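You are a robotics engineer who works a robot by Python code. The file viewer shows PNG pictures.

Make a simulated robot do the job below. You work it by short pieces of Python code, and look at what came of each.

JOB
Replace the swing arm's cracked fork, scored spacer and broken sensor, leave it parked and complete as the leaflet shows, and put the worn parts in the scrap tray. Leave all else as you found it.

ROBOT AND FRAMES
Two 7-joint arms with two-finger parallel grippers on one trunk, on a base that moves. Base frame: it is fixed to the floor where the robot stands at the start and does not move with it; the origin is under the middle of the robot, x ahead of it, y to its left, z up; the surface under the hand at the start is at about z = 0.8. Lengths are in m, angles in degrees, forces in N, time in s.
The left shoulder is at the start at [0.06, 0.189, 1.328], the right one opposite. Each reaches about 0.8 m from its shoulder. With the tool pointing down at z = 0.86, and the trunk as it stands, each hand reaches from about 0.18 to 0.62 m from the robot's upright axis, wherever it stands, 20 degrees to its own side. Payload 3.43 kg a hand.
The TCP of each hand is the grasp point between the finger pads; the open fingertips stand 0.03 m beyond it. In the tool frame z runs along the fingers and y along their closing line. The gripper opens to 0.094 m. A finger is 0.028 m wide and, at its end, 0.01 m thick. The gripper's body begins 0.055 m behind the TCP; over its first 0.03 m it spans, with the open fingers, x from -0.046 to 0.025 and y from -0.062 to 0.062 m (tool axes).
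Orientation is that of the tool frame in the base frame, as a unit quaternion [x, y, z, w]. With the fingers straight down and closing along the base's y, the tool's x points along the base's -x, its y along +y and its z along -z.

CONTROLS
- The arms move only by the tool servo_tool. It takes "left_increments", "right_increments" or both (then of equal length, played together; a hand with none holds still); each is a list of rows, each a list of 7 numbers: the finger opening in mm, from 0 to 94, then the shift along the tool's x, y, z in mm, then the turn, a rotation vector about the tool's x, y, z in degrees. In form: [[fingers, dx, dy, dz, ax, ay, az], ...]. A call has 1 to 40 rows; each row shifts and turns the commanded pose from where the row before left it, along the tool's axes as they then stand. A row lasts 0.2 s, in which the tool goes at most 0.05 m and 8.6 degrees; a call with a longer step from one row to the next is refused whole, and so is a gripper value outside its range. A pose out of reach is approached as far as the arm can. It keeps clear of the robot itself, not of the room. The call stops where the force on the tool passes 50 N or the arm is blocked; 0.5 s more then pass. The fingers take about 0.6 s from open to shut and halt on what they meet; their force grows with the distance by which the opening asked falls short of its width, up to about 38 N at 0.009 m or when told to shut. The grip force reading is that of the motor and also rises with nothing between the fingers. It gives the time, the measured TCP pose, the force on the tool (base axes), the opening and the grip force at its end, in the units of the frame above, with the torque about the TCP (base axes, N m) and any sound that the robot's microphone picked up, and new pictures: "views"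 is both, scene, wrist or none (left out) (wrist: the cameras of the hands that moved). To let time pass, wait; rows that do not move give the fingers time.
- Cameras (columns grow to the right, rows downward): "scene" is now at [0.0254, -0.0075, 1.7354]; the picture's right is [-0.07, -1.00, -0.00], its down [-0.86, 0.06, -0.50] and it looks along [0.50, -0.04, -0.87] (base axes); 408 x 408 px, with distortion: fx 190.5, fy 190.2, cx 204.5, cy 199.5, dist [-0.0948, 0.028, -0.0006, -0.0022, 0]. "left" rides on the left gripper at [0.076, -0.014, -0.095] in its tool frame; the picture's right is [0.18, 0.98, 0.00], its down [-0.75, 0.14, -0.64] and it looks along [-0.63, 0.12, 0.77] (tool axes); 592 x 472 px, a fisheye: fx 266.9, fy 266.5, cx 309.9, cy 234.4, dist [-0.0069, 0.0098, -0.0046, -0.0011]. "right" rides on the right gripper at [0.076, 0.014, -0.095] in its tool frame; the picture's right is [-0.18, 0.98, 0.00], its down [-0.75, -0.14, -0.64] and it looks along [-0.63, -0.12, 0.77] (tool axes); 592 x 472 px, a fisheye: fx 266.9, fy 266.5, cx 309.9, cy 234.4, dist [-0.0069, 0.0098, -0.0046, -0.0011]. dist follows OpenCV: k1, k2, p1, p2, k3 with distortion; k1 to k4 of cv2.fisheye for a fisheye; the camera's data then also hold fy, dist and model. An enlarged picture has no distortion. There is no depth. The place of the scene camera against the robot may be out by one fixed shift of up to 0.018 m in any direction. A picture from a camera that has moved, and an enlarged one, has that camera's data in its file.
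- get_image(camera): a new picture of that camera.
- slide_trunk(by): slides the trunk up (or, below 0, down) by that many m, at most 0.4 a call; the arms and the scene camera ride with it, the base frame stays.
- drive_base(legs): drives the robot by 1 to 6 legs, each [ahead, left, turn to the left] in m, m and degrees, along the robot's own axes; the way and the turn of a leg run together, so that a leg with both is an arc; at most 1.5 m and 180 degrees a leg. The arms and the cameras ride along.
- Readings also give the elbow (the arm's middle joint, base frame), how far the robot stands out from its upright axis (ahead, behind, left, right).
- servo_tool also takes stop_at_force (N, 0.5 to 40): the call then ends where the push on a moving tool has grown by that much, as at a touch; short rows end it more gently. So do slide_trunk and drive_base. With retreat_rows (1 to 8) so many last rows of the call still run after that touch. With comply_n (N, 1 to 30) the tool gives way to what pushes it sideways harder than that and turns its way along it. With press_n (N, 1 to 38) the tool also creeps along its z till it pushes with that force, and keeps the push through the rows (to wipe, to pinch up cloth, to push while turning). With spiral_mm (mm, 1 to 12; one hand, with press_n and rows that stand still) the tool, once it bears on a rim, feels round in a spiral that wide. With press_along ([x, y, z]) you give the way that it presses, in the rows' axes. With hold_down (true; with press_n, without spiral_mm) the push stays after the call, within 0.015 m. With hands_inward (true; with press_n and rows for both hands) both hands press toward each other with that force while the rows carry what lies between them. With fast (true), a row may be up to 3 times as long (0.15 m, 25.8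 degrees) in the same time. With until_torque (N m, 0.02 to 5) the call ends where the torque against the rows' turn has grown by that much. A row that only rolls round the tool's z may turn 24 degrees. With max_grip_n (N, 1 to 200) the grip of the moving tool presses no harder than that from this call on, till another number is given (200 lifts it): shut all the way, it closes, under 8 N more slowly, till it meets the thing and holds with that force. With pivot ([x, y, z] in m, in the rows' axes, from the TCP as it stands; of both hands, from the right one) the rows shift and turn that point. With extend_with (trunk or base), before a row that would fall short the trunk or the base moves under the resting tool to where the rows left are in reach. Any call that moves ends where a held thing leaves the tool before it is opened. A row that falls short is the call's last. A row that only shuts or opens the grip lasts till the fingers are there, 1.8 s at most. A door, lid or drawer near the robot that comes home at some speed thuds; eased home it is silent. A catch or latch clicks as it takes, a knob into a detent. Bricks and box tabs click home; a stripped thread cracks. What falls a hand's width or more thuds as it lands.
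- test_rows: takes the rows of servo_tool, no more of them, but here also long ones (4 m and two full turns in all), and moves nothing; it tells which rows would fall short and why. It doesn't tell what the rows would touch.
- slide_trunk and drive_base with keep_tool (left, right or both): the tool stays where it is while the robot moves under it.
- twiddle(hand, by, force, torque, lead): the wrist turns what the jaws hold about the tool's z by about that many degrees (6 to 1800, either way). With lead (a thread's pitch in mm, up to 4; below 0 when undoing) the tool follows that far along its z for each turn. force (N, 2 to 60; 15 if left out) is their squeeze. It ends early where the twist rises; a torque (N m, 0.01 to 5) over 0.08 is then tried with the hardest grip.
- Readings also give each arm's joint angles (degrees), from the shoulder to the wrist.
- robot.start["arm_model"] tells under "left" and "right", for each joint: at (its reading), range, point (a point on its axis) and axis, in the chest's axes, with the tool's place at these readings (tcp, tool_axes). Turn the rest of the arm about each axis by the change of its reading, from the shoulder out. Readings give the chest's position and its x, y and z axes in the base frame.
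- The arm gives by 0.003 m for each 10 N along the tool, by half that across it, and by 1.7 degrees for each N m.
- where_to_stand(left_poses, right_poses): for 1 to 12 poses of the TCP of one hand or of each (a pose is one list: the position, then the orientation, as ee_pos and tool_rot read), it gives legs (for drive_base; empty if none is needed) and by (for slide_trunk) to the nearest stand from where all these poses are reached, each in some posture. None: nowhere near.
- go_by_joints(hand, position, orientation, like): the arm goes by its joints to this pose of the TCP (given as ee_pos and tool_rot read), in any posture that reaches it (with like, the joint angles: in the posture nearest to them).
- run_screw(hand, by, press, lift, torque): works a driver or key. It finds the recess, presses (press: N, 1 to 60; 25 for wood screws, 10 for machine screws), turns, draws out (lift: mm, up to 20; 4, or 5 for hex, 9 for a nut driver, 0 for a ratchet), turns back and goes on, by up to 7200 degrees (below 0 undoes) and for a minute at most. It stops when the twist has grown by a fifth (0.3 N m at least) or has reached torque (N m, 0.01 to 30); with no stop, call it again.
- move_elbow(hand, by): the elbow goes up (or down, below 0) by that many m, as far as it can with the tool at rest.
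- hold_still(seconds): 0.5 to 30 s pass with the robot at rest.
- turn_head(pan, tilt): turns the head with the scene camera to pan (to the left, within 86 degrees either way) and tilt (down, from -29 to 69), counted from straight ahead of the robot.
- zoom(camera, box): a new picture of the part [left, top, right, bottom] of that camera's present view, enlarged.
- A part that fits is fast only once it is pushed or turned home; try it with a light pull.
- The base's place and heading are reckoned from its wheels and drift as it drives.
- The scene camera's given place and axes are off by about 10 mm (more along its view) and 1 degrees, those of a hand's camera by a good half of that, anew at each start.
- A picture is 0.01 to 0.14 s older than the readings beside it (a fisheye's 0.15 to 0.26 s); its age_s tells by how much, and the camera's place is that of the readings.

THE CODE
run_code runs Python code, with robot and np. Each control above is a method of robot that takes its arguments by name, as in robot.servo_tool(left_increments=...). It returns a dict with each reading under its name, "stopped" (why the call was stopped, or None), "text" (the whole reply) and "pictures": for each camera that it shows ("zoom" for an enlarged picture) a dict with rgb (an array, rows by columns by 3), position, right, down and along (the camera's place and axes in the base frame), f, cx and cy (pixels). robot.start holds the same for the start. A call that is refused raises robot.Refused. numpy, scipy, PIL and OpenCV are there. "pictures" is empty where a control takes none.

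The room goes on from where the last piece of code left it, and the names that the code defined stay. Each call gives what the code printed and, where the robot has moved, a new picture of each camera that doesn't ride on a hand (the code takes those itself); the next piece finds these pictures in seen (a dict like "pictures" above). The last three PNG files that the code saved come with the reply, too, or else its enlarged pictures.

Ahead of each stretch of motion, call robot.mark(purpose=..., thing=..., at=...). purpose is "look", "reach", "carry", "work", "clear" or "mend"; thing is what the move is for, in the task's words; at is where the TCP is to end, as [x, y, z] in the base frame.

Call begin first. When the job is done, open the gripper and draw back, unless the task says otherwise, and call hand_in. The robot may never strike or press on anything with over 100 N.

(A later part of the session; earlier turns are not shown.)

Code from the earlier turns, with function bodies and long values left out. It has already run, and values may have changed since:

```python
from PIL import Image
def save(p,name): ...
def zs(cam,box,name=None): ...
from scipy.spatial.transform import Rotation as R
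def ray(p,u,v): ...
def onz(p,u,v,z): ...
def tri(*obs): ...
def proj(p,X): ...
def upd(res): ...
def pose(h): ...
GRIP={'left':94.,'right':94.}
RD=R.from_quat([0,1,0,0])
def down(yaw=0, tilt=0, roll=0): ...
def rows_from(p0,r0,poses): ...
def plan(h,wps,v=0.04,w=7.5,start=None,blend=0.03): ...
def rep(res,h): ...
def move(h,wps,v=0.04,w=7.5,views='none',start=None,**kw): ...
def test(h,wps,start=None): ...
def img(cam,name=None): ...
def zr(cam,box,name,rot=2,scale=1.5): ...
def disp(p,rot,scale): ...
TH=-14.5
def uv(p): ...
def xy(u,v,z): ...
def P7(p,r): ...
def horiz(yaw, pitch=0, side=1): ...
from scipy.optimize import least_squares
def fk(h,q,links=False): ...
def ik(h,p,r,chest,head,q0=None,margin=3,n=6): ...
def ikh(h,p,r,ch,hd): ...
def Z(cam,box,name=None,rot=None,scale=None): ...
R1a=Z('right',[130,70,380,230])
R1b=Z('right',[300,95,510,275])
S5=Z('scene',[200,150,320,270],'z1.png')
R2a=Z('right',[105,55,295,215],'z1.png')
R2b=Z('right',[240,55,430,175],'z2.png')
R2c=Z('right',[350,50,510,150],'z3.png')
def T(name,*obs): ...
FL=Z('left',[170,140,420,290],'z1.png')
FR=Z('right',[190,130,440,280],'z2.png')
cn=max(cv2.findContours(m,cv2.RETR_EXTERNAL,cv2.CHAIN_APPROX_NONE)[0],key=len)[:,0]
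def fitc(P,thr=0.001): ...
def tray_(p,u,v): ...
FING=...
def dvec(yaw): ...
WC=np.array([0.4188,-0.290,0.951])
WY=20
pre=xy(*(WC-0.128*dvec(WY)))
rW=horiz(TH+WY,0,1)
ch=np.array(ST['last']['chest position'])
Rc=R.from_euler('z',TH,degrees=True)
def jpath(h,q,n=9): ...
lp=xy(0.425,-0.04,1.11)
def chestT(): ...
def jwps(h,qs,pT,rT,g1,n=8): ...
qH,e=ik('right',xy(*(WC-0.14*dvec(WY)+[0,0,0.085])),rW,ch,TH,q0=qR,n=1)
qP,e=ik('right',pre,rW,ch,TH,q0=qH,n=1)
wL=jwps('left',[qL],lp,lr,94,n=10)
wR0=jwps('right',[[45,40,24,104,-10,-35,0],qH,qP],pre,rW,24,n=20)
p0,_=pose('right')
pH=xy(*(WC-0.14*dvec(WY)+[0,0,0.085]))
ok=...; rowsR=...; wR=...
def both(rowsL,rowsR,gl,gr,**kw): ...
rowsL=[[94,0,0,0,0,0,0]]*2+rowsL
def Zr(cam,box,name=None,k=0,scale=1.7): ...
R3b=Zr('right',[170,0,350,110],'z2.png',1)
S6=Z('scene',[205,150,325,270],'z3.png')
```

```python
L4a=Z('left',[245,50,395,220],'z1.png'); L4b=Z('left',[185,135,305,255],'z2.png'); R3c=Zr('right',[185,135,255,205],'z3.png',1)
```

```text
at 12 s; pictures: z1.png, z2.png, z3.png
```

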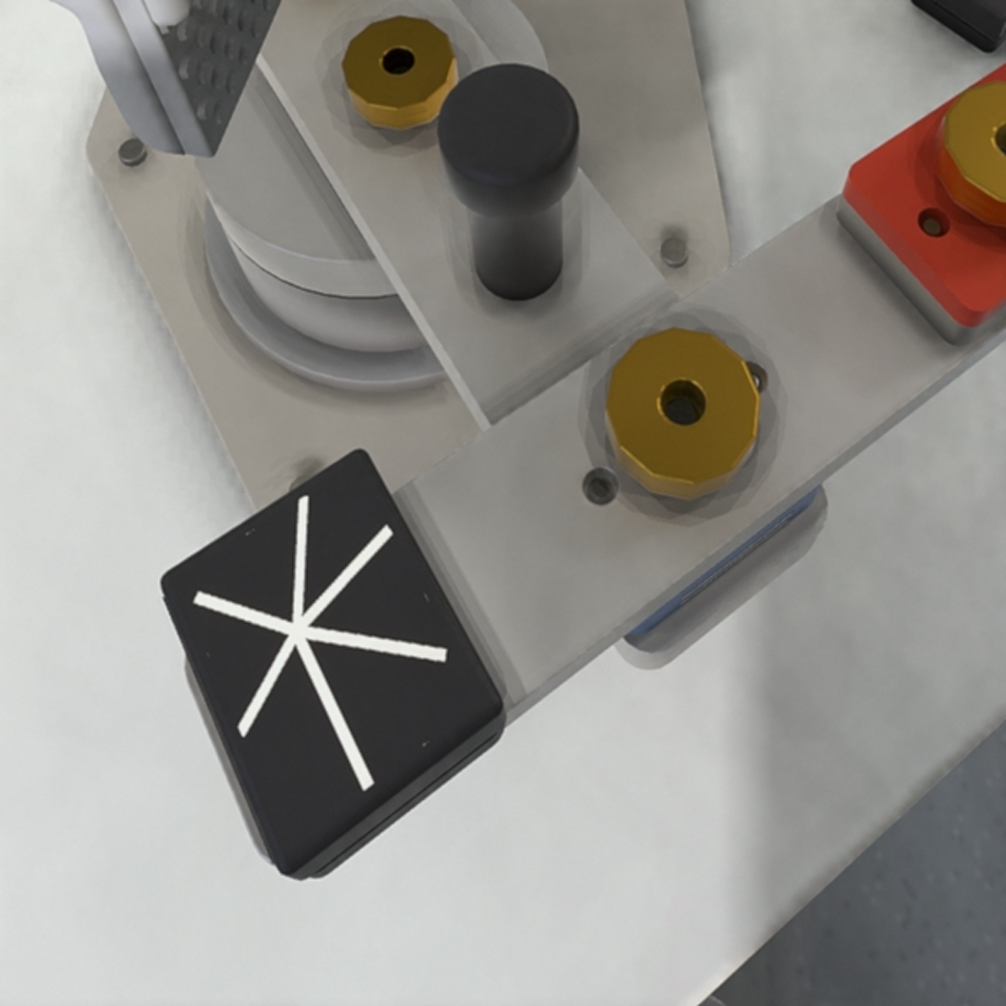

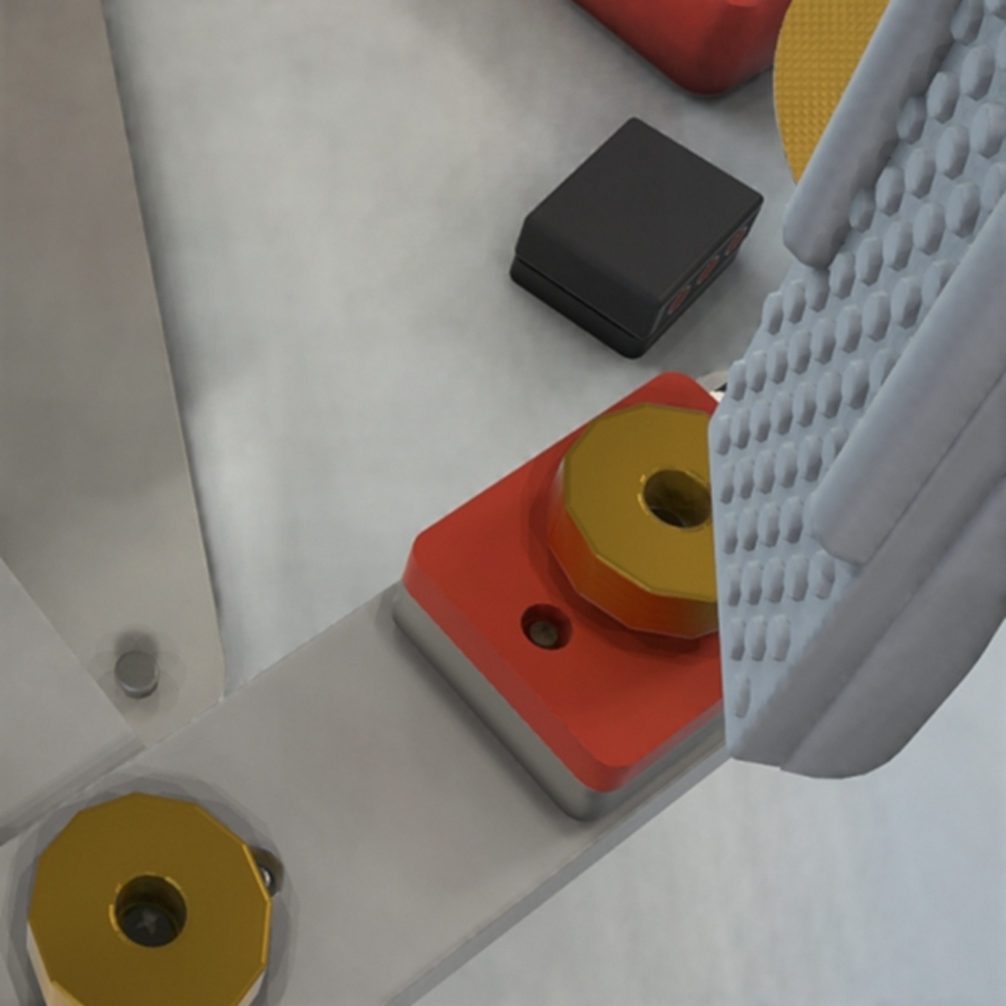

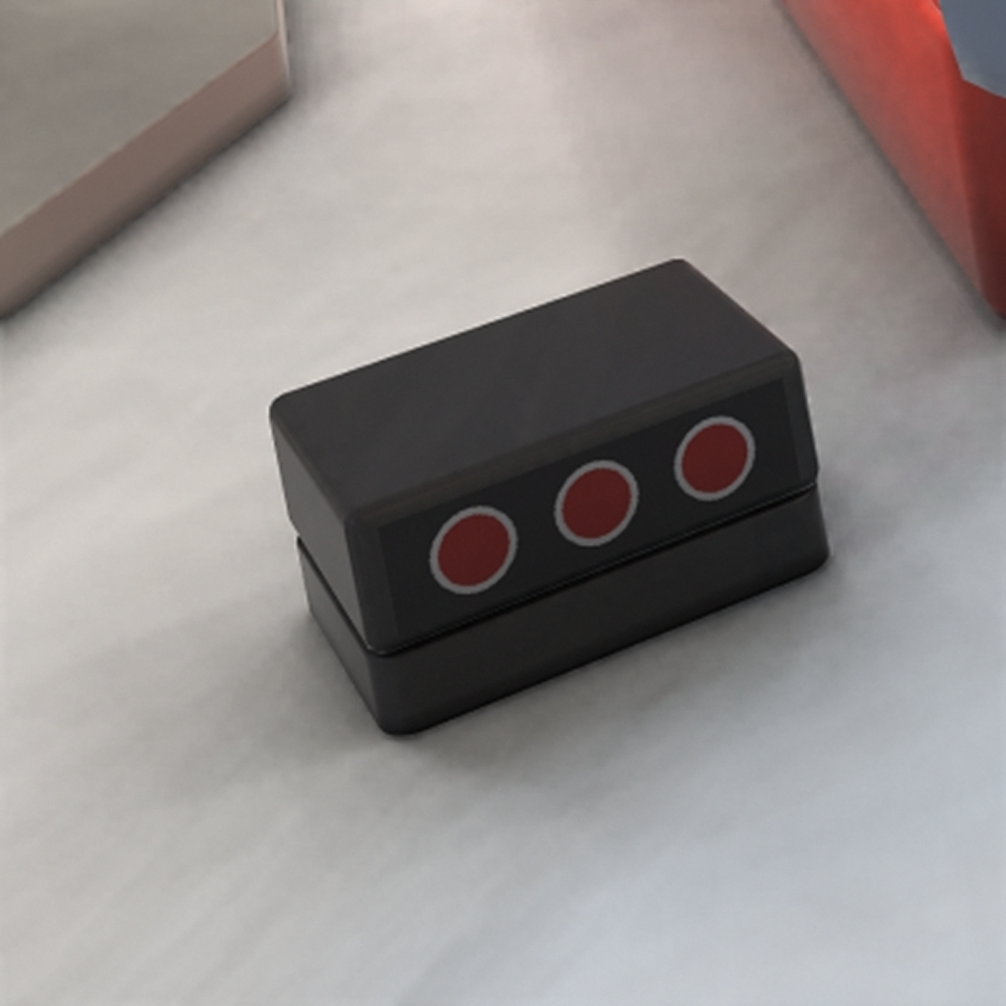

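```python
def mount(h):
    s=1 if h=='left' else -1
    al=np.array([-0.6295,s*0.1182,0.768]); al/=np.linalg.norm(al)
    ri=np.array([s*0.1845,0.9828,0]); ri-=al*(al@ri); ri/=np.linalg.norm(ri)
    return np.array([0.076,-s*0.014,-0.095]),np.c_[ri,np.cross(al,ri),al]
def camaxes(p):
    """unrotated camera axes of a displayed picture"""
    h=p['cam']; A=np.c_[p['right'],p['down'],p['along']]
    if h=='scene': return A
    ref=p['tcp'][h][1].as_matrix()@mount(h)[1]
    c_=[np.c_[a_,b_,A[:,2]] for a_,b_ in ((A[:,0],A[:,1]),(-A[:,0],-A[:,1]),(A[:,1],-A[:,0]),(-A[:,1],A[:,0]))]
    return min(c_,key=lambda M:np.abs(M-ref).sum())
def toolpose(p):
    h=p['cam']; A=camaxes(p)
    if h=='scene': return np.array(p['position']),R.from_matrix(A)
    t,M=mount(h); r1=R.from_matrix(A@M.T); p0,r0=p['tcp'][h]
    r=R.concatenate([r1,r0]).mean(weights=[2,1])
    return (np.array(p['position'])-r.apply(t)+p0)/2,r
def tdir(p,u,v):
    """nominal ray in the tool frame"""
    h=p['cam']; o,d=ray(p,u,v); A=camaxes(p); dc=np.linalg.solve(A,d); dc/=np.linalg.norm(dc)
    if h=='scene': return np.zeros(3),dc
    t,M=mount(h); return t,M@dc
OBS=[]; TOBS=[]; LOOSE={}
def key(p): return (p['cam'],)+tuple(np.round(p['position'],4))
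def ob(p,sig=1.5,**kw):
    for n,(u,v) in kw.items(): OBS.append((key(p),toolpose(p),tdir(p,u,v),n,sig/p['f']))
def tob(p,u,v,fn,sig=1.5): TOBS.append((p['cam'],tdir(p,u,v),fn,sig/p['f']))
CAL={'left':np.zeros(6),'right':np.zeros(6),'scene':np.zeros(6)}; PT={}; DP={}; GEO=np.array([0.0135,0.03,0.025,0.02,-0.05,0.0])
PRI=[]
def cray(h,tp_,td,cal=None,dp=np.zeros(6)):
    cal=CAL[h] if cal is None else cal
    o=td[0]+cal[:3]; d=R.from_rotvec(cal[3:]).apply(td[1])
    r=R.from_rotvec(dp[3:])*tp_[1]
    return tp_[0]+dp[:3]+r.apply(o),r.apply(d)
def rv(w):
    t=np.linalg.norm(w); K=np.array([[0,-w[2],w[1]],[w[2],0,-w[0]],[-w[1],w[0],0]])
    return np.eye(3)+K+K@K/2
def BA(verbose=True):
    global GEO
    from collections import Counter
    cnt=Counter(n for n,k in set((o[3],o[0]) for o in OBS)); names=sorted(n for n in cnt if cnt[n]>1); ob_=[o for o in OBS if o[3] in names]
    keys=sorted(set(o[0] for o in ob_)); hs=['left','right','scene']
    for n in names:
        if n not in PT:
            A=np.zeros((3,3));b_=np.zeros(3)
            for o in ob_:
                if o[3]==n:
                    oo,d=cray(o[0][0],o[1],o[2]); M=np.eye(3)-np.outer(d,d);A+=M;b_+=M@oo
            PT[n]=np.linalg.solve(A,b_)
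    x0=np.r_[np.concatenate([CAL[h] for h in hs]),GEO,np.concatenate([DP.get(k,np.zeros(6)) for k in keys]),np.concatenate([PT[n] for n in names])]
    nk=len(keys); hi=np.array([hs.index(o[0][0]) for o in ob_]); ki=np.array([keys.index(o[0]) for o in ob_]); ni=np.array([names.index(o[3]) for o in ob_])
    TP=np.array([o[1][0] for o in ob_]); TR=np.array([o[1][1].as_matrix() for o in ob_]); O=np.array([o[2][0] for o in ob_]); D=np.array([o[2][1] for o in ob_]); SG=np.array([o[4] for o in ob_])
    psig=np.array([LOOSE.get(k,[0.0004]*3+[np.radians(0.07)]*3) for k in keys])
    csig=np.array([[0.005]*3+[np.radians(0.5)]*3]*2+[[0.015]*3+[np.radians(1)]*3])
    def un(x): return x[:18].reshape(3,6),x[18:24],x[24:24+6*nk].reshape(nk,6),x[24+6*nk:].reshape(-1,3)
    def f(x,parts=False):
        C,G,P,X=un(x)
        RC=R.from_rotvec(C[:,3:]).as_matrix(); RP=R.from_rotvec(P[:,3:]).as_matrix()
        Rw=RP[ki]@TR; o=TP+P[ki,:3]+np.einsum('nij,nj->ni',Rw,O+C[hi,:3]); d=np.einsum('nij,nj->ni',Rw@RC[hi],D)
        e=X[ni]-o; e/=np.linalg.norm(e,axis=1)[:,None]; r1=(e-d)/SG[:,None]
        r2=[]
        for h,(o_,d_),fn,sg in TOBS:
            i=hs.index(h); e=np.array(fn(G))-o_-C[i,:3]; r2.append((e/np.linalg.norm(e)-RC[i]@d_)/sg)
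        r2=np.array(r2)
        r3=np.r_[(C/csig).ravel(),(P/psig).ravel(),(G-np.array([0.0135,0.03,0.025,0.02,-0.05,0]))/np.array([0.001,0.0007,0.01,0.01,0.01,0.001])]
        XX={n:X[i] for i,n in enumerate(names)}
        r4=np.array([fn(XX) for fn in PRI]).ravel() if PRI else np.zeros(0)
        if parts: return r1,r2
        return np.r_[r1.ravel(),r2.ravel(),r3,r4]
    s=least_squares(f,x0,loss='soft_l1',f_scale=2,x_scale=0.001,max_nfev=40)
    C,G,P,X=un(s.x); GEO=G.copy()
    for i,h in enumerate(hs): CAL[h]=C[i].copy()
    for i,k in enumerate(keys): DP[k]=P[i].copy()
    for i,n in enumerate(names): PT[n]=X[i].copy()
    cov=np.linalg.inv(s.jac.T@s.jac); sd=np.sqrt(np.diag(cov)); sC,sG,sP,sX=un(sd)
    for i,h in enumerate(hs): print(h,(C[i,:3]*1000).round(1),np.degrees(C[i,3:]).round(2),'+-',(sC[i,:3]*1000).round(1),np.degrees(sC[i,3:]).round(2))
    print('geo',(G*1000).round(1))
    r1,r2=f(s.x,True); n1=np.linalg.norm(r1,axis=1); print('res',np.median(n1).round(2),'tool res',np.linalg.norm(r2,axis=1).round(1))
    print('outliers',[(ob_[i][3],ob_[i][0][0],ki[i],round(n1[i],1)) for i in np.where(n1>3)[0]])
    if verbose:
        for i,n in enumerate(names):
            if verbose is True or any(n.startswith(k) for k in verbose): print(n,uv(X[i]).round(4),(sX[i]*1000).round(1))
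def wray(p,u,v): return cray(p['cam'],toolpose(p),tdir(p,u,v),dp=DP.get(key(p),np.zeros(6)))
def wz(p,u,v,z):
    o,d=wray(p,u,v); return o+d*(z-o[2])/d[2]
def tool_ray(p,u,v):
    o,d=tdir(p,u,v); c_=CAL[p['cam']]; return o+c_[:3],R.from_rotvec(c_[3:]).apply(d)
def wproj(p,X,tool=False):
    h=p['cam']; X=np.array(X,float)
    if not tool:
        t,r=toolpose(p); dp=DP.get(key(p),np.zeros(6)); X=(R.from_rotvec(dp[3:])*r).inv().apply(X-t-dp[:3])
    t,M=mount(h) if h!='scene' else (np.zeros(3),np.eye(3))
    dc=M.T@R.from_rotvec(CAL[h][3:]).inv().apply(X-t-CAL[h][:3])
    return proj(p,np.array(p['position'])+camaxes(p)@dc)
for h in FING:
    for p,(u,v),sx,sy in FING[h]: tob(p,u,v,(lambda sx,sy:lambda G:(sx*G[0],sy*(0.047+G[5]),G[1]))(sx,sy),3)
for p,pts in ((FL,((163,89),(823,157))),(FR,((235,171),(904,95)))):
    for (u,v),sy in zip(pts,(1,-1)): tob(p,u,v,(lambda sy:lambda G:(G[2],sy*G[3],G[4]))(sy),2)
ob(R2b,pinN=(945,473),pinF=(905,346),bolt1=(554,327),midnut=(198,538),forknut=(623,433),clampL=(531,472),clampR=(716,435),barR=(316,535),crack=(817,424))
ob(R2c,star=(375,420),matc=(106,827)); ob(R2a,tipF=(566,215),tipN=(709,421))
ob(R3b,pinN=(601,221),pinF=(655,212),bolt1=(528,766),plA=(857,228),plB=(933,211),plC=(978,208),bolt3=(879,408))
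ob(R3c,ring1=(474,549),ring2=(596,502),ring3=(714,457))
ob(L4a,bolt1=(674,251),midnut=(683,402),star=(298,631),barL=(600,485),nut2=(398,60),bolt2=(132,150))
ob(L4b,bolt1=(137,672),midnut=(149,910),forknut=(675,497),clampL=(547,627),ring1=(678,300),ring2=(707,268),ring3=(735,239))
ob(R1a,pinF=(349,375),pinN=(359,453),tipF=(754,312),tipN=(845,495),crack=(284,413)); ob(R1b,forknut=(855,524),midnut=(557,560),clampR=(929,544),clampL=(792,549),barR=(642,578),star=(257,546),matc=(40,880),nut2=(661,286))
LOOSE[key(R1a)]=[0.003,0.003,0.0006,0.002,0.002,0.006]
ob(S5,2,forknut=(488,657),star=(186,678),midnut=(326,680),nut2=(284,506),bolt1=(371,634),bolt2=(138,459),bolt3=(320,203),plA=(401,177),plB=(430,115),plC=(492,172),barL=(288,691),clampL=(447,668),pinN=(599,688),pinF=(588,644),crack=(555,664))
ob(S6,2,forknut=(441,652),star=(140,671),midnut=(281,674),bolt1=(326,630),plC=(444,168),pinN=(552,682),pinF=(541,637),tipF=(793,586),tipN=(830,694))
BA()
```

```text
left [ 1.5  6.2 -2.8] [-0.43 -0.31 -0.52] +- [0.9 0.4 1.4] [0.14 0.18 0.16]
right [-3.6 -1.4 -4.2] [-0.04  0.05 -0.25] +- [0.9 0.5 1.3] [0.17 0.2  0.12]
scene [ -3.6 -10.9 -33.4] [-0.84  0.56  0.05] +- [4.3 4.9 5.1] [0.33 0.28 0.21]
geo [ 13.8  29.7  23.7  21.7 -63.5   0.7]
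res 0.33 tool res [1.4 0.9 1.6 1.8 1.  0.7 0.7 0.6 0.4 0.3 0.4 0.6]
outliers []
barL [ 0.4212 -0.0396  0.9532] [ 2.5  3.1 12.8]
barR [ 0.4211 -0.0786  0.9534] [1.5 1.1 3.9]
bolt1 [ 0.5015 -0.1292  0.8146] [1.4 1.  1.4]
bolt2 [0.6397 0.0107 0.8202] [6.3 2.  9.2]
bolt3 [ 0.854  -0.1547  0.8142] [5.  2.4 2.8]
clampL [ 0.4212 -0.125   0.9702] [0.8 0.8 1.2]
clampR [ 0.421  -0.1632  0.9716] [1.1 0.9 3.1]
crack [ 0.4221 -0.1867  0.9594] [1.1 1.1 3.4]
forknut [ 0.4216 -0.144   0.985 ] [0.8 0.8 1.2]
matc [0.3708 0.1803 0.8012] [ 3.5  9.8 12.8]
midnut [ 0.4216 -0.059   0.9678] [0.8 0.8 1.4]
nut2 [ 0.5412 -0.0589  0.939 ] [1.4 0.9 1.8]
pinF [ 0.4341 -0.2102  0.9598] [0.9 0.8 0.8]
pinN [ 0.4079 -0.2102  0.9597] [0.9 0.8 0.8]
plA [ 0.7845 -0.1778  0.932 ] [3.6 2.  1.9]
plB [ 0.8372 -0.2093  0.932 ] [4.1 2.4 2.1]
plC [ 0.7846 -0.2402  0.9323] [3.4 2.2 1.9]
ring1 [ 0.5045 -0.2993  0.8176] [1.5 1.3 1.3]
ring2 [ 0.5071 -0.3121  0.8177] [1.6 1.4 1.3]
ring3 [ 0.5095 -0.325   0.8178] [1.6 1.5 1.3]
star [0.4247 0.0194 0.9775] [0.9 1.  1.7]
tipF [ 0.4551 -0.3633  0.9556] [1.5 4.4 5. ]
tipN [ 0.3903 -0.3618  0.9574] [1.1 3.7 4.5]
at 12 s; pictures: none, as the robot has not moved
```

```python
from PIL import ImageDraw
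def overlay(p,name,pts=(),lines=(),tpts=(),tlines=()):
    im=Image.fromarray(p['rgb'].astype(np.uint8)); d=ImageDraw.Draw(im)
    for L_,tl,col in ((pts,False,(0,255,0)),(tpts,True,(255,0,255))):
        for X in L_:
            u,v=wproj(p,X,tl); d.line([u-5,v,u+5,v],fill=col); d.line([u,v-5,u,v+5],fill=col)
    for L_,tl,col in ((lines,False,(0,255,255)),(tlines,True,(255,0,255))):
        for ln in L_:
            d.line([tuple(wproj(p,X,tl)) for X in ln],fill=col)
    im.save(name)
def circ(c_,r,n=48): return [np.array(c_)+r*np.array([np.cos(t),np.sin(t),0]) for t in np.linspace(0,2*np.pi,n+1)]
for z in (0.954,0.957,0.960):
    P=np.array([uv(wz(R2a,u,v,z))[:2] for u,v in cn[::5]]); print(z,fitc(P))
R3d=Zr('right',[280,70,360,215],None,1)
overlay(R3d,'z1.png',pts=circ(xy(0.4222,-0.2895,0.957),0.075,24))
```

```text
0.954 (array([ 0.4225, -0.2909,  0.0755]), np.float64(0.00016520295864365375))
0.957 (array([ 0.4218, -0.2892,  0.0747]), np.float64(0.00016424433326495125))
0.96 (array([ 0.4212, -0.2875,  0.0738]), np.float64(0.00016442048221379513))
at 12 s; pictures: z1.png
```

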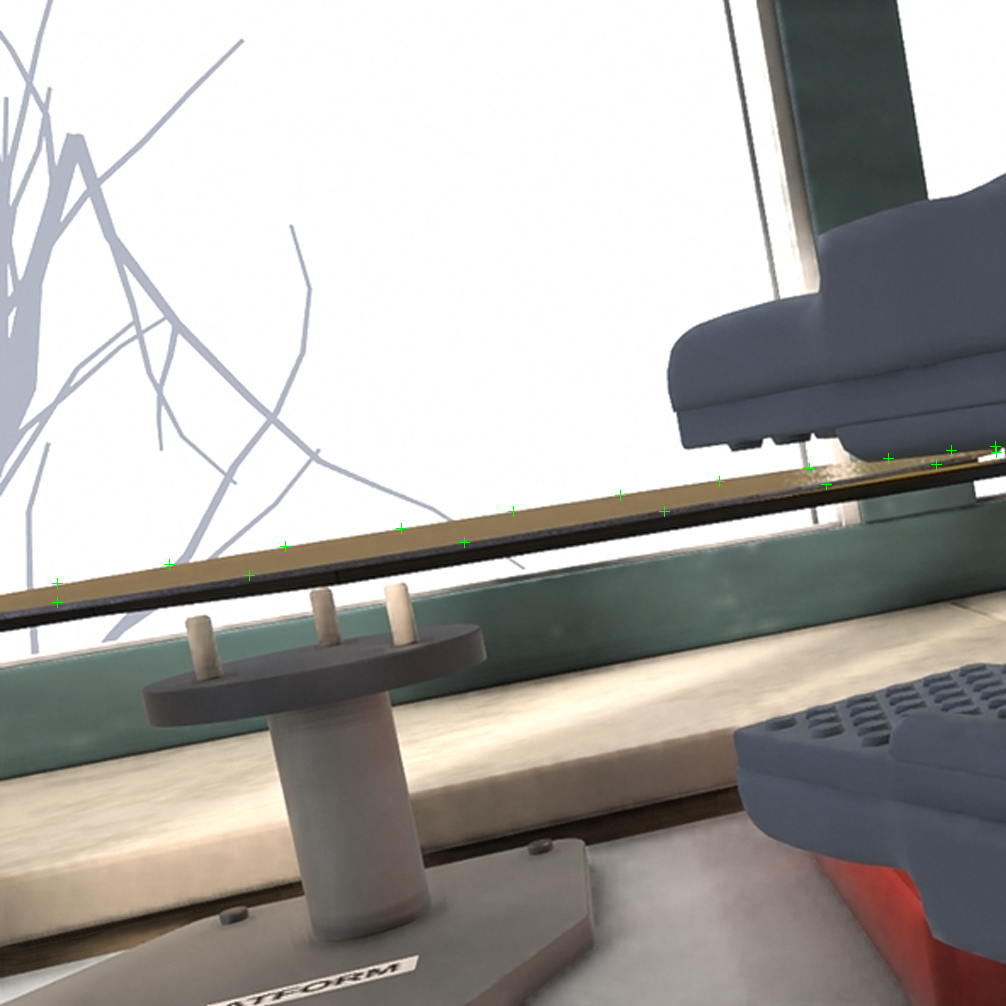

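```python
ob(R3d,plA=(198,618),plB=(321,591),plC=(397,585),bolt3=(233,913),bolt4=(540,846))
BA(verbose=('pl',))
PC=(PT['plA']+PT['plB']+PT['plC'])/3; print('platform',uv(PC))
def at_range(p,u,v,X):
    o,d=wray(p,u,v); t=((X-o)[:2]@d[:2])/(d[:2]@d[:2]); return o+d*t
print('pin foot',uv(at_range(R3d,207,678,PT['plA'])),uv(at_range(R3d,404,644,PT['plC'])))
print('disc edges',[np.linalg.norm((at_range(R3d,u,v,PC)-PC)[:2]) for u,v in ((143,690),(484,632))])
WC=np.array([0.422,-0.2895,0.9566])
for dz in (-0.06,-0.08,-0.1):
    c2=ch+[0,0,dz]
    print('trunk',dz)
    for nm,p,r in (('fork',xy(*(WC-0.083*dvec(15))),horiz(TH+15)),('plat',PC+xy(*(-0.083*dvec(33))),horiz(TH+33)),('plat hi',PC+xy(*(-0.083*dvec(33)))+[0,0,0.06],horiz(TH+33))):
        q,e=ik('right',p,r,c2,TH,q0=[60,90,10,50,-80,-85,120],n=1); _,_,pts=fk('right',q,True); a_,b_=[uv(c2+Rc.apply(pts[i])) for i in (5,3)]
        S_=a_+np.linspace(0,1,30)[:,None]*(b_-a_); E_=np.array([[0.462,v,0.956] for v in np.linspace(-0.372,-0.24,20)])
        print(nm,q.round(0),round(e,1),'wrist',a_.round(3),'elbow',b_.round(3),'gap',np.linalg.norm(S_[:,None]-E_[None],axis=2).min().round(3))
    for nm,p,r in (('now',*pose('left')),('nut hi',xy(0.4216,-0.144,1.06),down(TH-90)),('spacer',xy(0.63,0.595,0.835),down(TH))):
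        q,e=ik('left',p,r,c2,TH,q0=[-57,35,25,85,0,35,12],n=2); print(nm,q.round(0),round(e,1))
```

```text
left [ 1.5  6.2 -2.8] [-0.43 -0.3  -0.51] +- [0.9 0.4 1.4] [0.14 0.18 0.16]
right [-3.7 -1.4 -4.2] [-0.04  0.06 -0.24] +- [0.9 0.5 1.3] [0.17 0.19 0.12]
scene [ -3.7 -10.8 -33.4] [-0.83  0.56  0.06] +- [4.3 4.9 5.1] [0.33 0.28 0.2 ]
geo [ 13.8  29.7  23.6  21.7 -63.5   0.7]
res 0.34 tool res [1.3 0.9 1.6 1.8 1.  0.7 0.7 0.6 0.4 0.3 0.4 0.5]
outliers []
plA [ 0.7843 -0.1778  0.9323] [3.6 1.9 1.7]
plB [ 0.8369 -0.2092  0.9324] [4.1 2.3 1.9]
plC [ 0.7845 -0.2403  0.9326] [3.3 2.2 1.7]
platform [ 0.8019 -0.2091  0.9324]
pin foot [ 0.784  -0.1767  0.9117] [ 0.7844 -0.239   0.9117]
disc edges [np.float64(0.054407857169365435), np.float64(0.05543893175818575)]
trunk -0.06
fork [  99.   81.   19.   86. -114.  -87.   84.] 0.0 wrist [ 0.144 -0.364  0.957] elbow [ 0.144 -0.362  1.229] gap 0.318
plat [ 40. 121. -23.  46. -76. -79. 125.] 1.9 wrist [ 0.559 -0.364  0.934] elbow [ 0.414 -0.244  1.132] gap 0.065
plat hi [ 40.  90.  10.  48. -75. -81. 120.] 0.2 wrist [ 0.56  -0.366  0.993] elbow [ 0.429 -0.257  1.205] gap 0.103
now [-57.  36.   5.  97.   0.  42.  12.] 0.0
nut hi [-64.  52.  13.  64.   0.  52. -26.] 0.0
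spacer [ 32.  94.  -7.  55.  -0.  37. -32.] 3.0
trunk -0.08
fork [  99.   77.   21.   89. -114.  -87.   84.] 0.3 wrist [ 0.144 -0.364  0.957] elbow [ 0.144 -0.363  1.23 ] gap 0.318
plat [ 40.  98.   8.  43. -74. -79. 120.] 6.8 wrist [ 0.555 -0.359  0.938] elbow [ 0.424 -0.251  1.151] gap 0.07
plat hi [ 40.  86.  11.  52. -75. -82. 120.] 1.6 wrist [ 0.562 -0.367  0.991] elbow [ 0.431 -0.259  1.204] gap 0.103
now [-57.  26.  18.  90.   0.  44.  12.] 4.8
nut hi [-64.  61. -12.  79.   0.  52. -26.] 0.3
spacer [ 32.  90.  -5.  55.  -0.  39. -32.] 0.0
trunk -0.1
fork [  99.   68.   32.   86. -114.  -88.   85.] 0.0 wrist [ 0.144 -0.364  0.957] elbow [ 0.145 -0.354  1.229] gap 0.318
plat [ 40.  96.   7.  44. -75. -81. 121.] 0.0 wrist [ 0.56  -0.366  0.932] elbow [ 0.426 -0.254  1.141] gap 0.07
plat hi [ 40.  83.  11.  54. -76. -82. 121.] 4.3 wrist [ 0.564 -0.37   0.988] elbow [ 0.432 -0.26   1.2  ] gap 0.104
now [-57.  37.  -5. 101.   0.  48.  12.] 0.0
nut hi [-64.  58. -12.  81.   0.  52. -26.] 4.2
spacer [ 32.  78.  14.  46.  -0.  42. -32.] 0.0
at 12 s; pictures: none, as the robot has not moved
```

```python
EST={h:pose(h) for h in ('left','right')}
def blend(h,tp,tr,a):
    p,r=pose(h); EST[h]=(np.array(tp)+(p-tp)*a, R.from_rotvec((r*tr.inv()).as_rotvec()*a)*tr)
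def sync(h): EST[h]=pose(h)
def endpose(start,rows):
    p,r=start
    for w in rows:
        p=p+r.apply(np.array(w[1:4])/1000); r=r*R.from_rotvec(w[4:7],degrees=True)
    return p,r
def rep(res,h):
    p=np.array(res[h+'_ee_pos']); r=R.from_quat(res[h+'_tool_rot'])
    e=(Rc.inv()*r*RD.inv()).as_euler('ZYX',degrees=True).round(1)
    print(h,'uv',uv(p).round(4),'eul',e,'F',res[h+'_force'],'T',res[h+'_wrist_torque'],'w',res[h+'_grip_width'],'gf',res[h+'_grip_force'],'q',np.round(res[h+'_joint angles']).astype(int).tolist(),'stop:',res['stopped'],'t',res['time'])
def extra(res):
    for line in res['text'].split('\n'):
        if not any(line.startswith(k) for k in ['time','left_','right_','trunk travel','robot x','stands out','chest','head pan','left joints','right joints']): print('   >',line)
def run(rows,alpha=0.4,**kw):
    """rows: dict hand -> rows"""
    n=max(len(r) for r in rows.values())
    rows={h:r+[[r[-1][0],0,0,0,0,0,0]]*(n-len(r)) for h,r in rows.items()}
    for i in range(0,n,40):
        res=upd(robot.servo_tool(**{h+'_increments':r[i:i+40] for h,r in rows.items()},views='none',**kw))
        if res['stopped']: break
    for h,r in rows.items():
        GRIP[h]=r[-1][0]
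        tp,tr=endpose(EST[h],r); off=np.linalg.norm(pose(h)[0]-tp)
        if res['stopped'] or any(k in kw for k in('press_n','comply_n')) or off>0.003: sync(h)
        else: blend(h,tp,tr,alpha)
        rep(res,h); print('   off target mm',(uv(pose(h)[0]-tp)*1000).round(1),'deg',uv((pose(h)[1]*tr.inv()).as_rotvec(degrees=True)).round(2))
    extra(res); return res
def P(h,wps,v=0.04,w=7.5): return plan(h,wps,v,w,start=EST[h])[0]
def move(h,wps,v=0.04,w=7.5,tail=[],check=True,**kw):
    rows=P(h,wps,v,w)+tail
    if check:
        t=robot.test_rows(**{h+'_increments':rows[:40]})['text']
        if not t.startswith('every'): print('NOT MOVED:',t); raise RuntimeError(t)
    return run({h:rows},**kw)
def mark(purpose,thing,at): robot.mark(purpose=purpose,thing=thing,at=[round(float(x),4) for x in at])
def still(g,n=1): return [[g,0,0,0,0,0,0]]*n
gW=xy(*(WC-0.083*dvec(15))); rWg=horiz(TH+15)
mark('reach','wafer',gW)
res=upd(robot.slide_trunk(by=-0.08,keep_tool='both')); rep(res,'left'); rep(res,'right'); extra(res); print(res['chest position'])
sync('left'); sync('right')
res=move('right',[(xy(*(WC-0.115*dvec(15))),rWg,22),(gW,rWg,18)],v=0.015)
R4=Zr('right',[270,60,370,230],'z1.png',1)
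```

```text
left uv [ 0.4231 -0.0426  1.1111] eul [-45.    0.1   0.1] F [-0.4, 0.3, -0.2] T [-0.02, -0.01, 0.01] w 0.0941 gf 0.0 q [-57, 25, 27, 84, 0, 44, 12] stop: None t 15.9
right uv [ 0.2995 -0.333   0.9524] eul [-70.1   0.   90.2] F [-0.4, 0.3, 0.4] T [0.0, 0.01, -0.02] w 0.0238 gf 0.1 q [104, 80, 28, 68, -124, -92, 94] stop: None t 15.9
   > right hand out of reach, approached as far as the arm can: row 1
[0.1586, 0.0895, 1.2752]
right uv [ 0.3413 -0.3098  0.9554] eul [-75.2   0.1  90. ] F [0.0, 0.1, 0.6] T [0.01, -0.01, 0.04] w 0.0179 gf 0.1 q [99, 76, 34, 75, -114, -88, 86] stop: None t 17.5
   off target mm [-0.5  1.2 -1.2] deg [ 0.11  0.03 -0.16]
at 18 s; pictures: scene, z1.png
```

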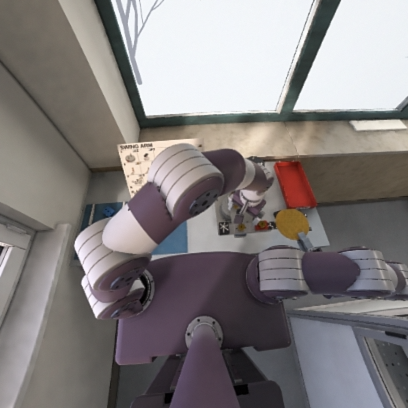

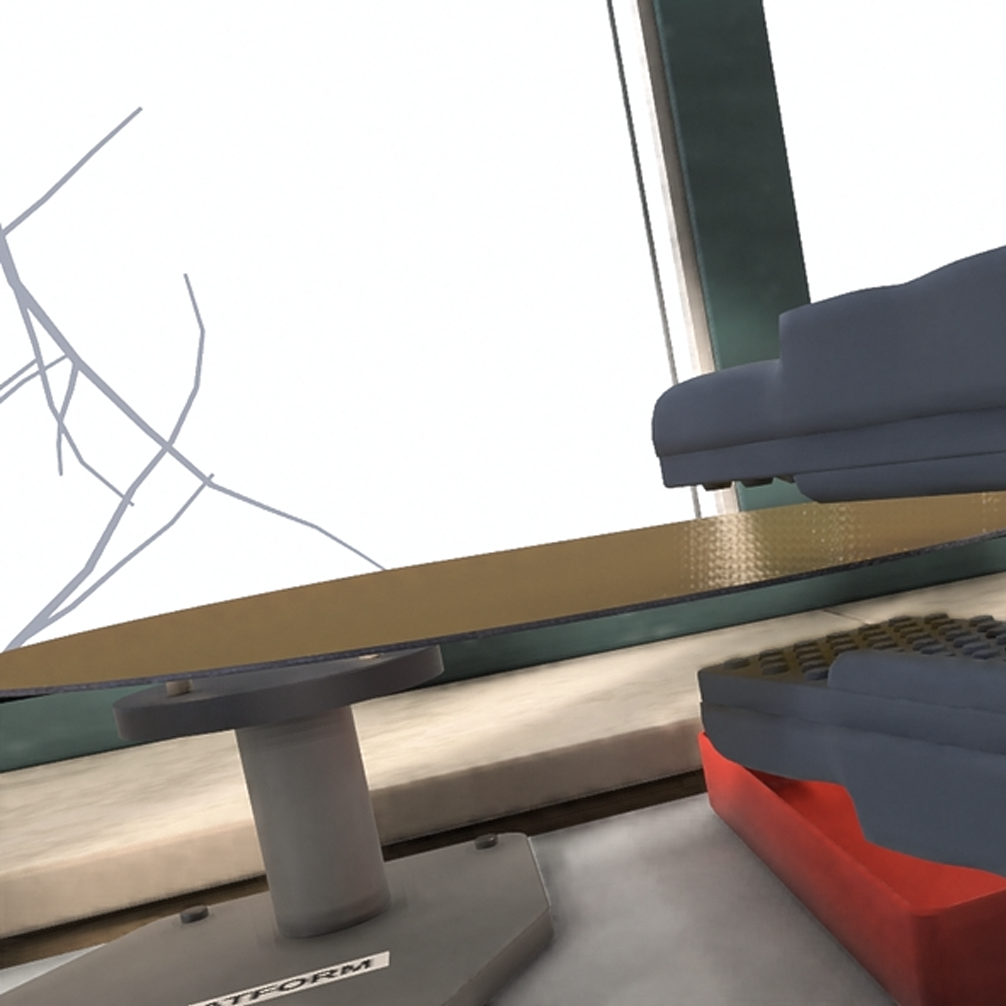

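```python
def ontool(p,u,v,ax,val):
    o,d=tool_ray(p,u,v); return o+d*(val-o[ax])/d[ax]
tpos,trot=toolpose(R4); print(uv(tpos))
cT=trot.inv().apply(xy(*WC)-tpos); print('wafer centre in tool',cT)
# near rim points: intersect with the wafer's cylinder (axis = tool y)
for u,v in ((150,678),(450,634),(700,594),(950,546)):
    o,d=tool_ray(R4,u,v); oo=(o-cT)[[0,2]]; dd=d[[0,2]]; A_=dd@dd;B_=2*oo@dd;C_=oo@oo-0.075**2
    t=(-B_-np.sqrt(B_**2-4*A_*C_))/2/A_; print((o+d*t)*1000)
print(ontool(R4,662,484,0,0.0138),ontool(R4,700,669,0,0.0138))
```

```text
[ 0.3421 -0.3106  0.9561]
wafer centre in tool [0.     0.0004 0.0827]
[60.2039  0.2188 37.9265]
[40.1559  0.5428 19.3225]
[20.8597  0.3735 10.6326]
[-5.5063  0.1401  7.8827]
[0.0138 0.0103 0.0302] [ 0.0138 -0.0094  0.0287]
at 18 s; pictures: none, as the robot has not moved
```

```python
mark('reach','wafer',gW)
res=run({'right':still(0,1)},max_grip_n=15)
WAFER_PICK=(EST['right'][0].copy(),EST['right'][1])
R4b=Zr('right',[230,0,400,240],'z1.png',1)
print(uv(toolpose(R4b)[0]))
```

```text
right uv [ 0.3411 -0.3099  0.9556] eul [-75.    0.2  90.2] F [0.1, -0.5, -0.8] T [0.02, -0.01, 0.0] w 0.0 gf 27.5 q [99, 76, 34, 75, -114, -88, 86] stop: None t 18.5
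   off target mm [-0.5  0.7 -0.5] deg [ 0.24 -0.18  0.02]
[ 0.3414 -0.3105  0.9563]
at 19 s; pictures: scene, z1.png
```

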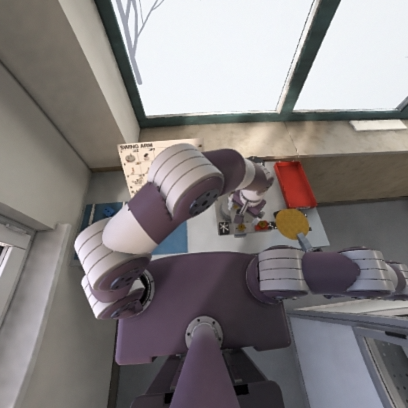

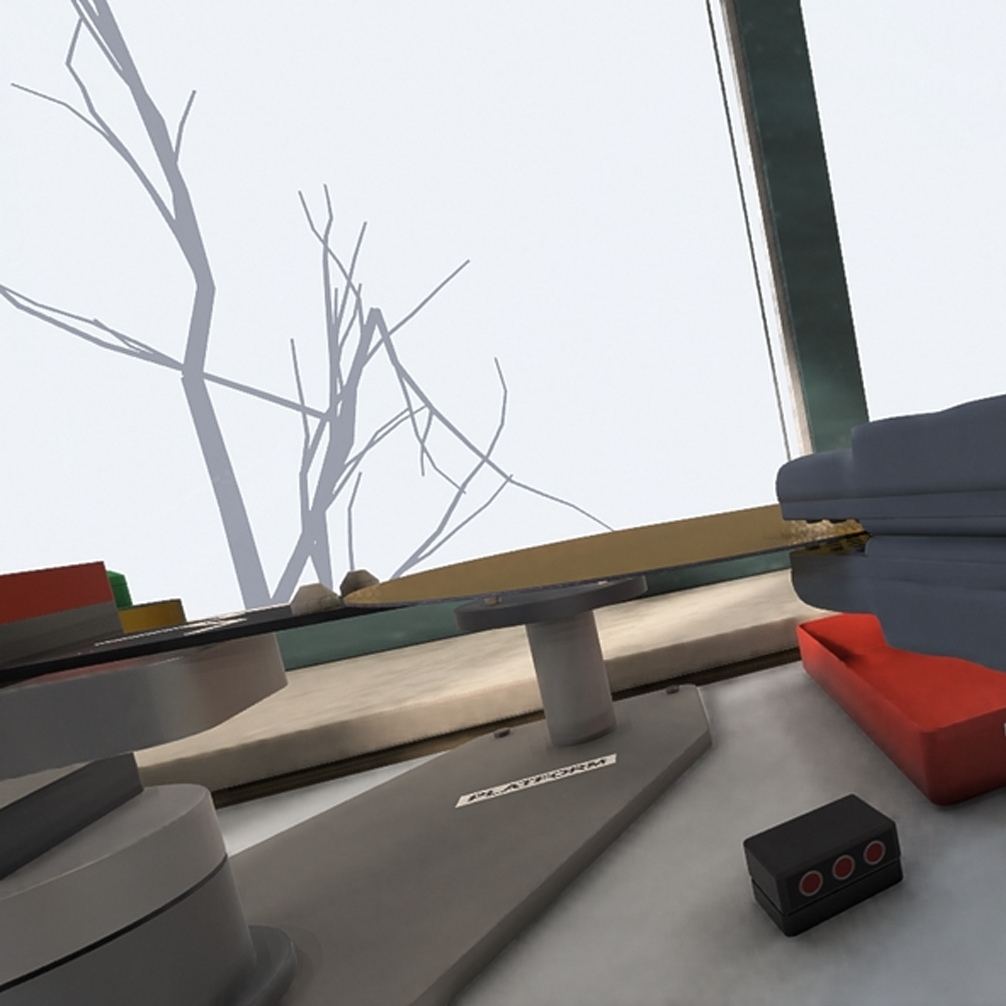

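```python
gP=PC+xy(*(-0.083*dvec(33))); rP=horiz(TH+33)
mark('carry','wafer',gP)
p0,r0=EST['right']
res=move('right',[(p0+[0,0,0.012],r0,0,0.008),(p0+[0,0,0.085],r0,0,0.025)])
R5=Zr('right',[200,0,400,240],'z1.png',1)
wp=[(xy(0.62,-0.29,1.04),horiz(TH+30),0),(gP+[0,0,0.05],rP,0),(gP+[0,0,0.0],rP,0)]
print(robot.test_rows(right_increments=P('right',wp))['text'])
```

```text
right uv [ 0.3419 -0.3102  1.0414] eul [-75.2   0.2  90.1] F [-0.6, 0.1, -0.7] T [-0.02, 0.04, 0.02] w 0.0 gf 27.3 q [99, 58, 36, 90, -114, -88, 86] stop: None t 20.1
   off target mm [0.4 0.1 0.5] deg [ 0.11  0.01 -0.1 ]
every row is in reach
at 20 s; pictures: scene, z1.png
```

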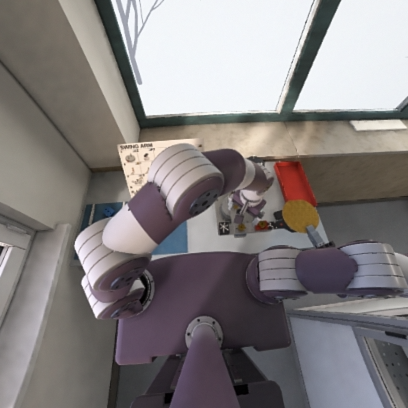

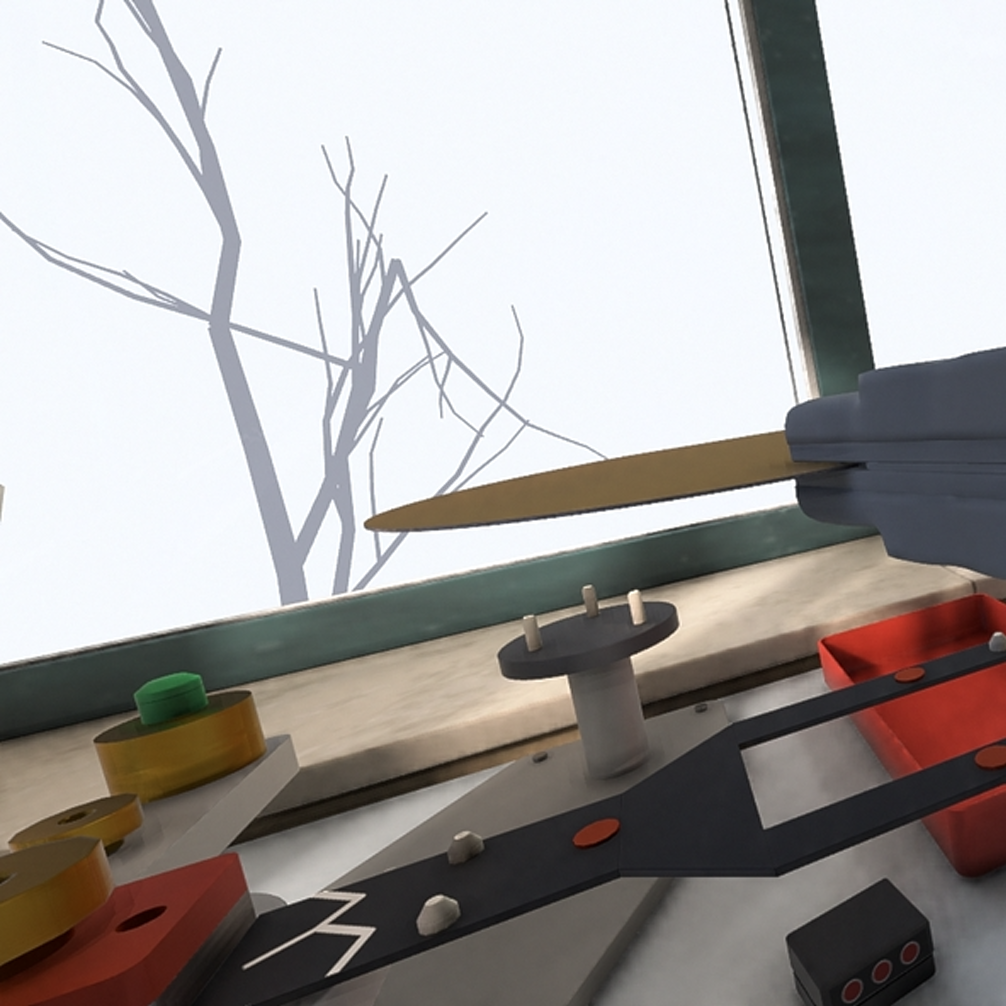

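```python
ob(R5,pinN=(438,898),pinF=(464,833),clampR=(140,919),plA=(530,618),plB=(588,587),plC=(634,592),bolt3=(540,757),bolt4=(700,707),ring1=(853,988),ring2=(882,971),ring3=(910,954),crack=(322,928),padR=(596,833),padF=(909,675))
ob(R4b,ring1=(811,883),ring2=(844,867),ring3=(876,852),bolt3=(502,733),bolt4=(672,689),pinN=(315,585),pinF=(357,571))
BA(verbose=('pl','pin','fork','mid'))
PC=(PT['plA']+PT['plB']+PT['plC'])/3; gP=PC+xy(*(-0.083*dvec(33)))
res=move('right',[(xy(0.62,-0.29,1.04),horiz(TH+30),0),(gP+xy(-0.02,-0.008,0.075),rP,0),(gP+[0,0,0.03],rP,0,0.02)],v=0.035)
R6=Zr('right',[200,20,400,240],'z1.png',1)
S7=Z('scene',[225,145,325,245],'z2.png')
```

```text
left [ 2.3  6.2 -4.5] [-0.47 -0.27 -0.44] +- [0.8 0.3 1.2] [0.13 0.15 0.15]
right [-2.8 -1.3 -5.9] [-0.08 -0.01 -0.18] +- [0.8 0.4 1.1] [0.14 0.16 0.11]
scene [ -4.4 -10.5 -38.7] [-0.75  0.52  0.12] +- [4.3 4.6 4.5] [0.3  0.28 0.2 ]
geo [ 14.   29.5  24.   21.9 -64.9   1.3]
res 0.42 tool res [1.3 1.  1.5 1.9 1.4 0.5 0.7 0.7 0.4 0.3 0.3 0.4]
outliers []
forknut [ 0.4211 -0.1437  0.9858] [0.7 0.7 1.1]
midnut [ 0.4212 -0.0583  0.9686] [0.7 0.8 1.2]
pinF [ 0.4337 -0.2101  0.9608] [0.8 0.7 0.6]
pinN [ 0.4074 -0.2103  0.9606] [0.8 0.7 0.6]
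plA [ 0.786  -0.1781  0.9329] [3.2 1.6 1.5]
plB [ 0.8392 -0.2098  0.9331] [3.6 1.9 1.6]
plC [ 0.7863 -0.241   0.9332] [2.9 1.8 1.4]
right uv [ 0.7328 -0.2547  0.9635] eul [-57.    0.1  89.9] F [-1.0, 0.4, 0.4] T [-0.04, -0.02, -0.03] w 0.0 gf 26.7 q [40, 100, 7, 39, -75, -80, 122] stop: None t 24.3
   off target mm [-1.4  0.1  0.4] deg [0.06 0.15 0.03]
at 24 s; pictures: scene, z1.png, z2.png
```

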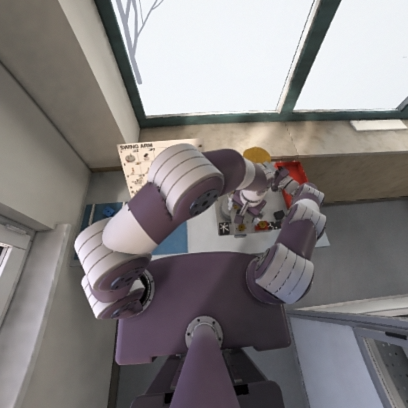

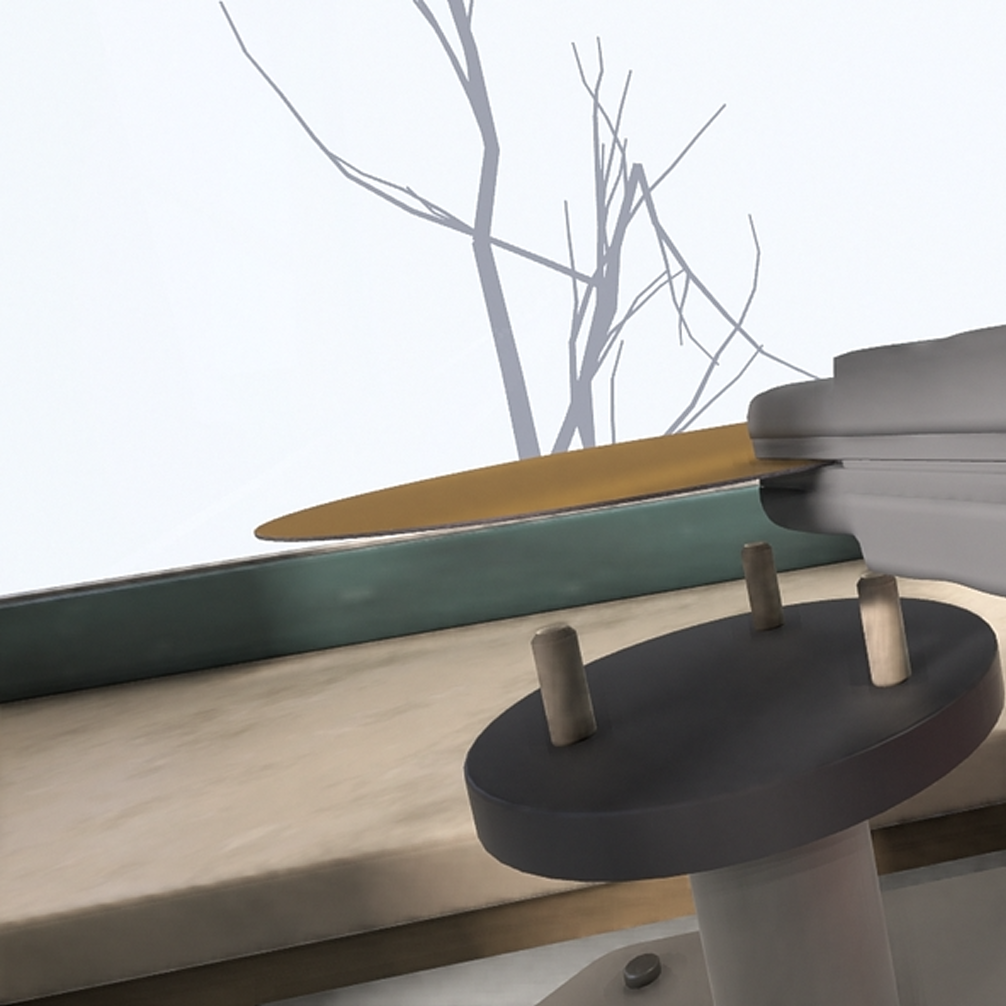

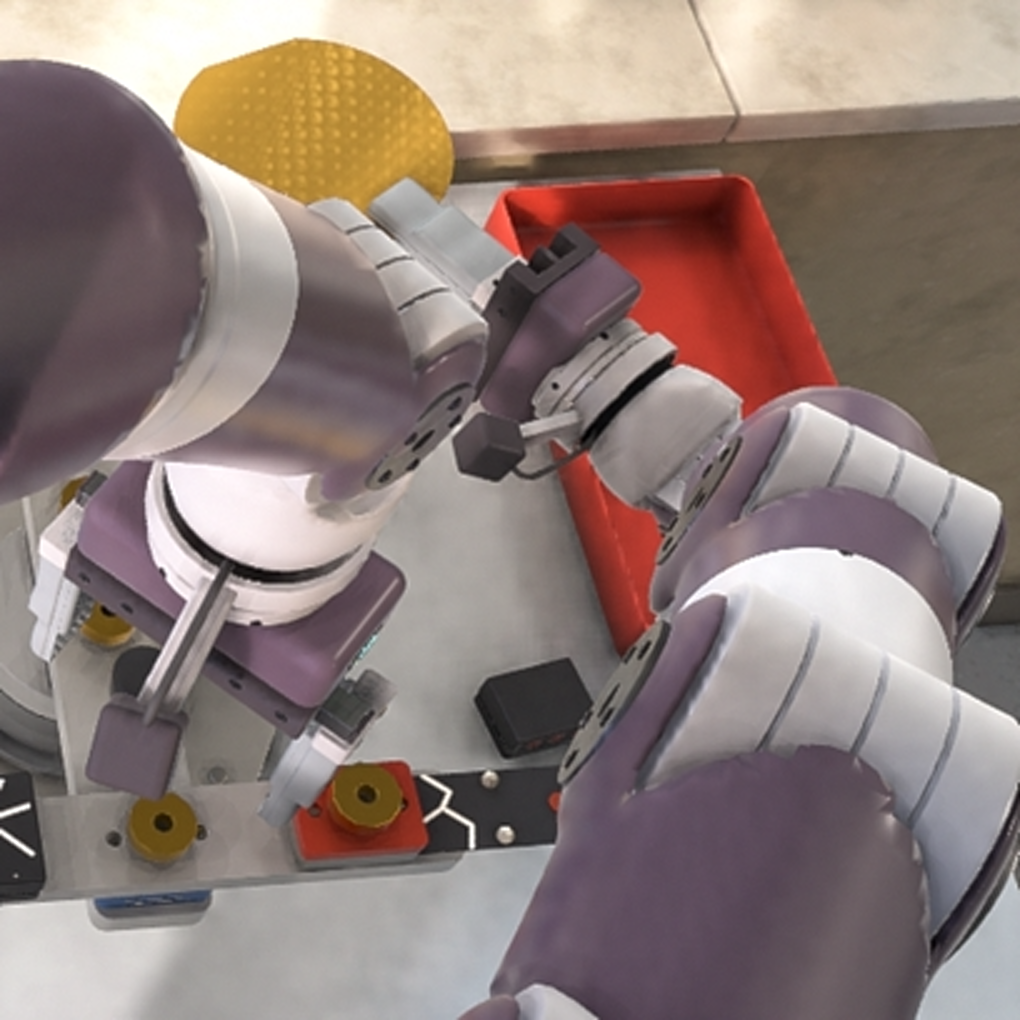

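```python
ob(R6,plA=(553,629),plB=(757,545),plC=(877,578),bolt3=(642,967))
BA(verbose=('pl',))
PC=(PT['plA']+PT['plB']+PT['plC'])/3; gP=PC+xy(*(-0.083*dvec(33))); print(uv(gP))
L5=img('left'); save(disp(L5,2,2),'z1.png')
```

```text
left [ 2.1  6.3 -4. ] [-0.44 -0.29 -0.41] +- [0.7 0.3 0.9] [0.11 0.12 0.15]
right [-2.9 -1.4 -5.4] [-0.1  -0.   -0.18] +- [0.6 0.4 0.9] [0.09 0.09 0.11]
scene [ -5.3 -11.9 -35.8] [-0.86  0.64  0.15] +- [4.  4.  3.6] [0.23 0.26 0.19]
geo [ 13.9  29.6  24.3  21.7 -64.7   1.1]
res 0.52 tool res [1.2 1.  1.4 1.9 1.2 0.6 0.8 0.5 0.4 0.3 0.3 0.5]
outliers []
plA [ 0.784  -0.1782  0.9335] [2.  0.7 0.7]
plB [ 0.8376 -0.2101  0.9336] [2.6 0.8 0.8]
plC [ 0.7842 -0.2413  0.9331] [2.1 0.8 0.7]
[ 0.7323 -0.2551  0.9334]
at 24 s; pictures: z1.png
```

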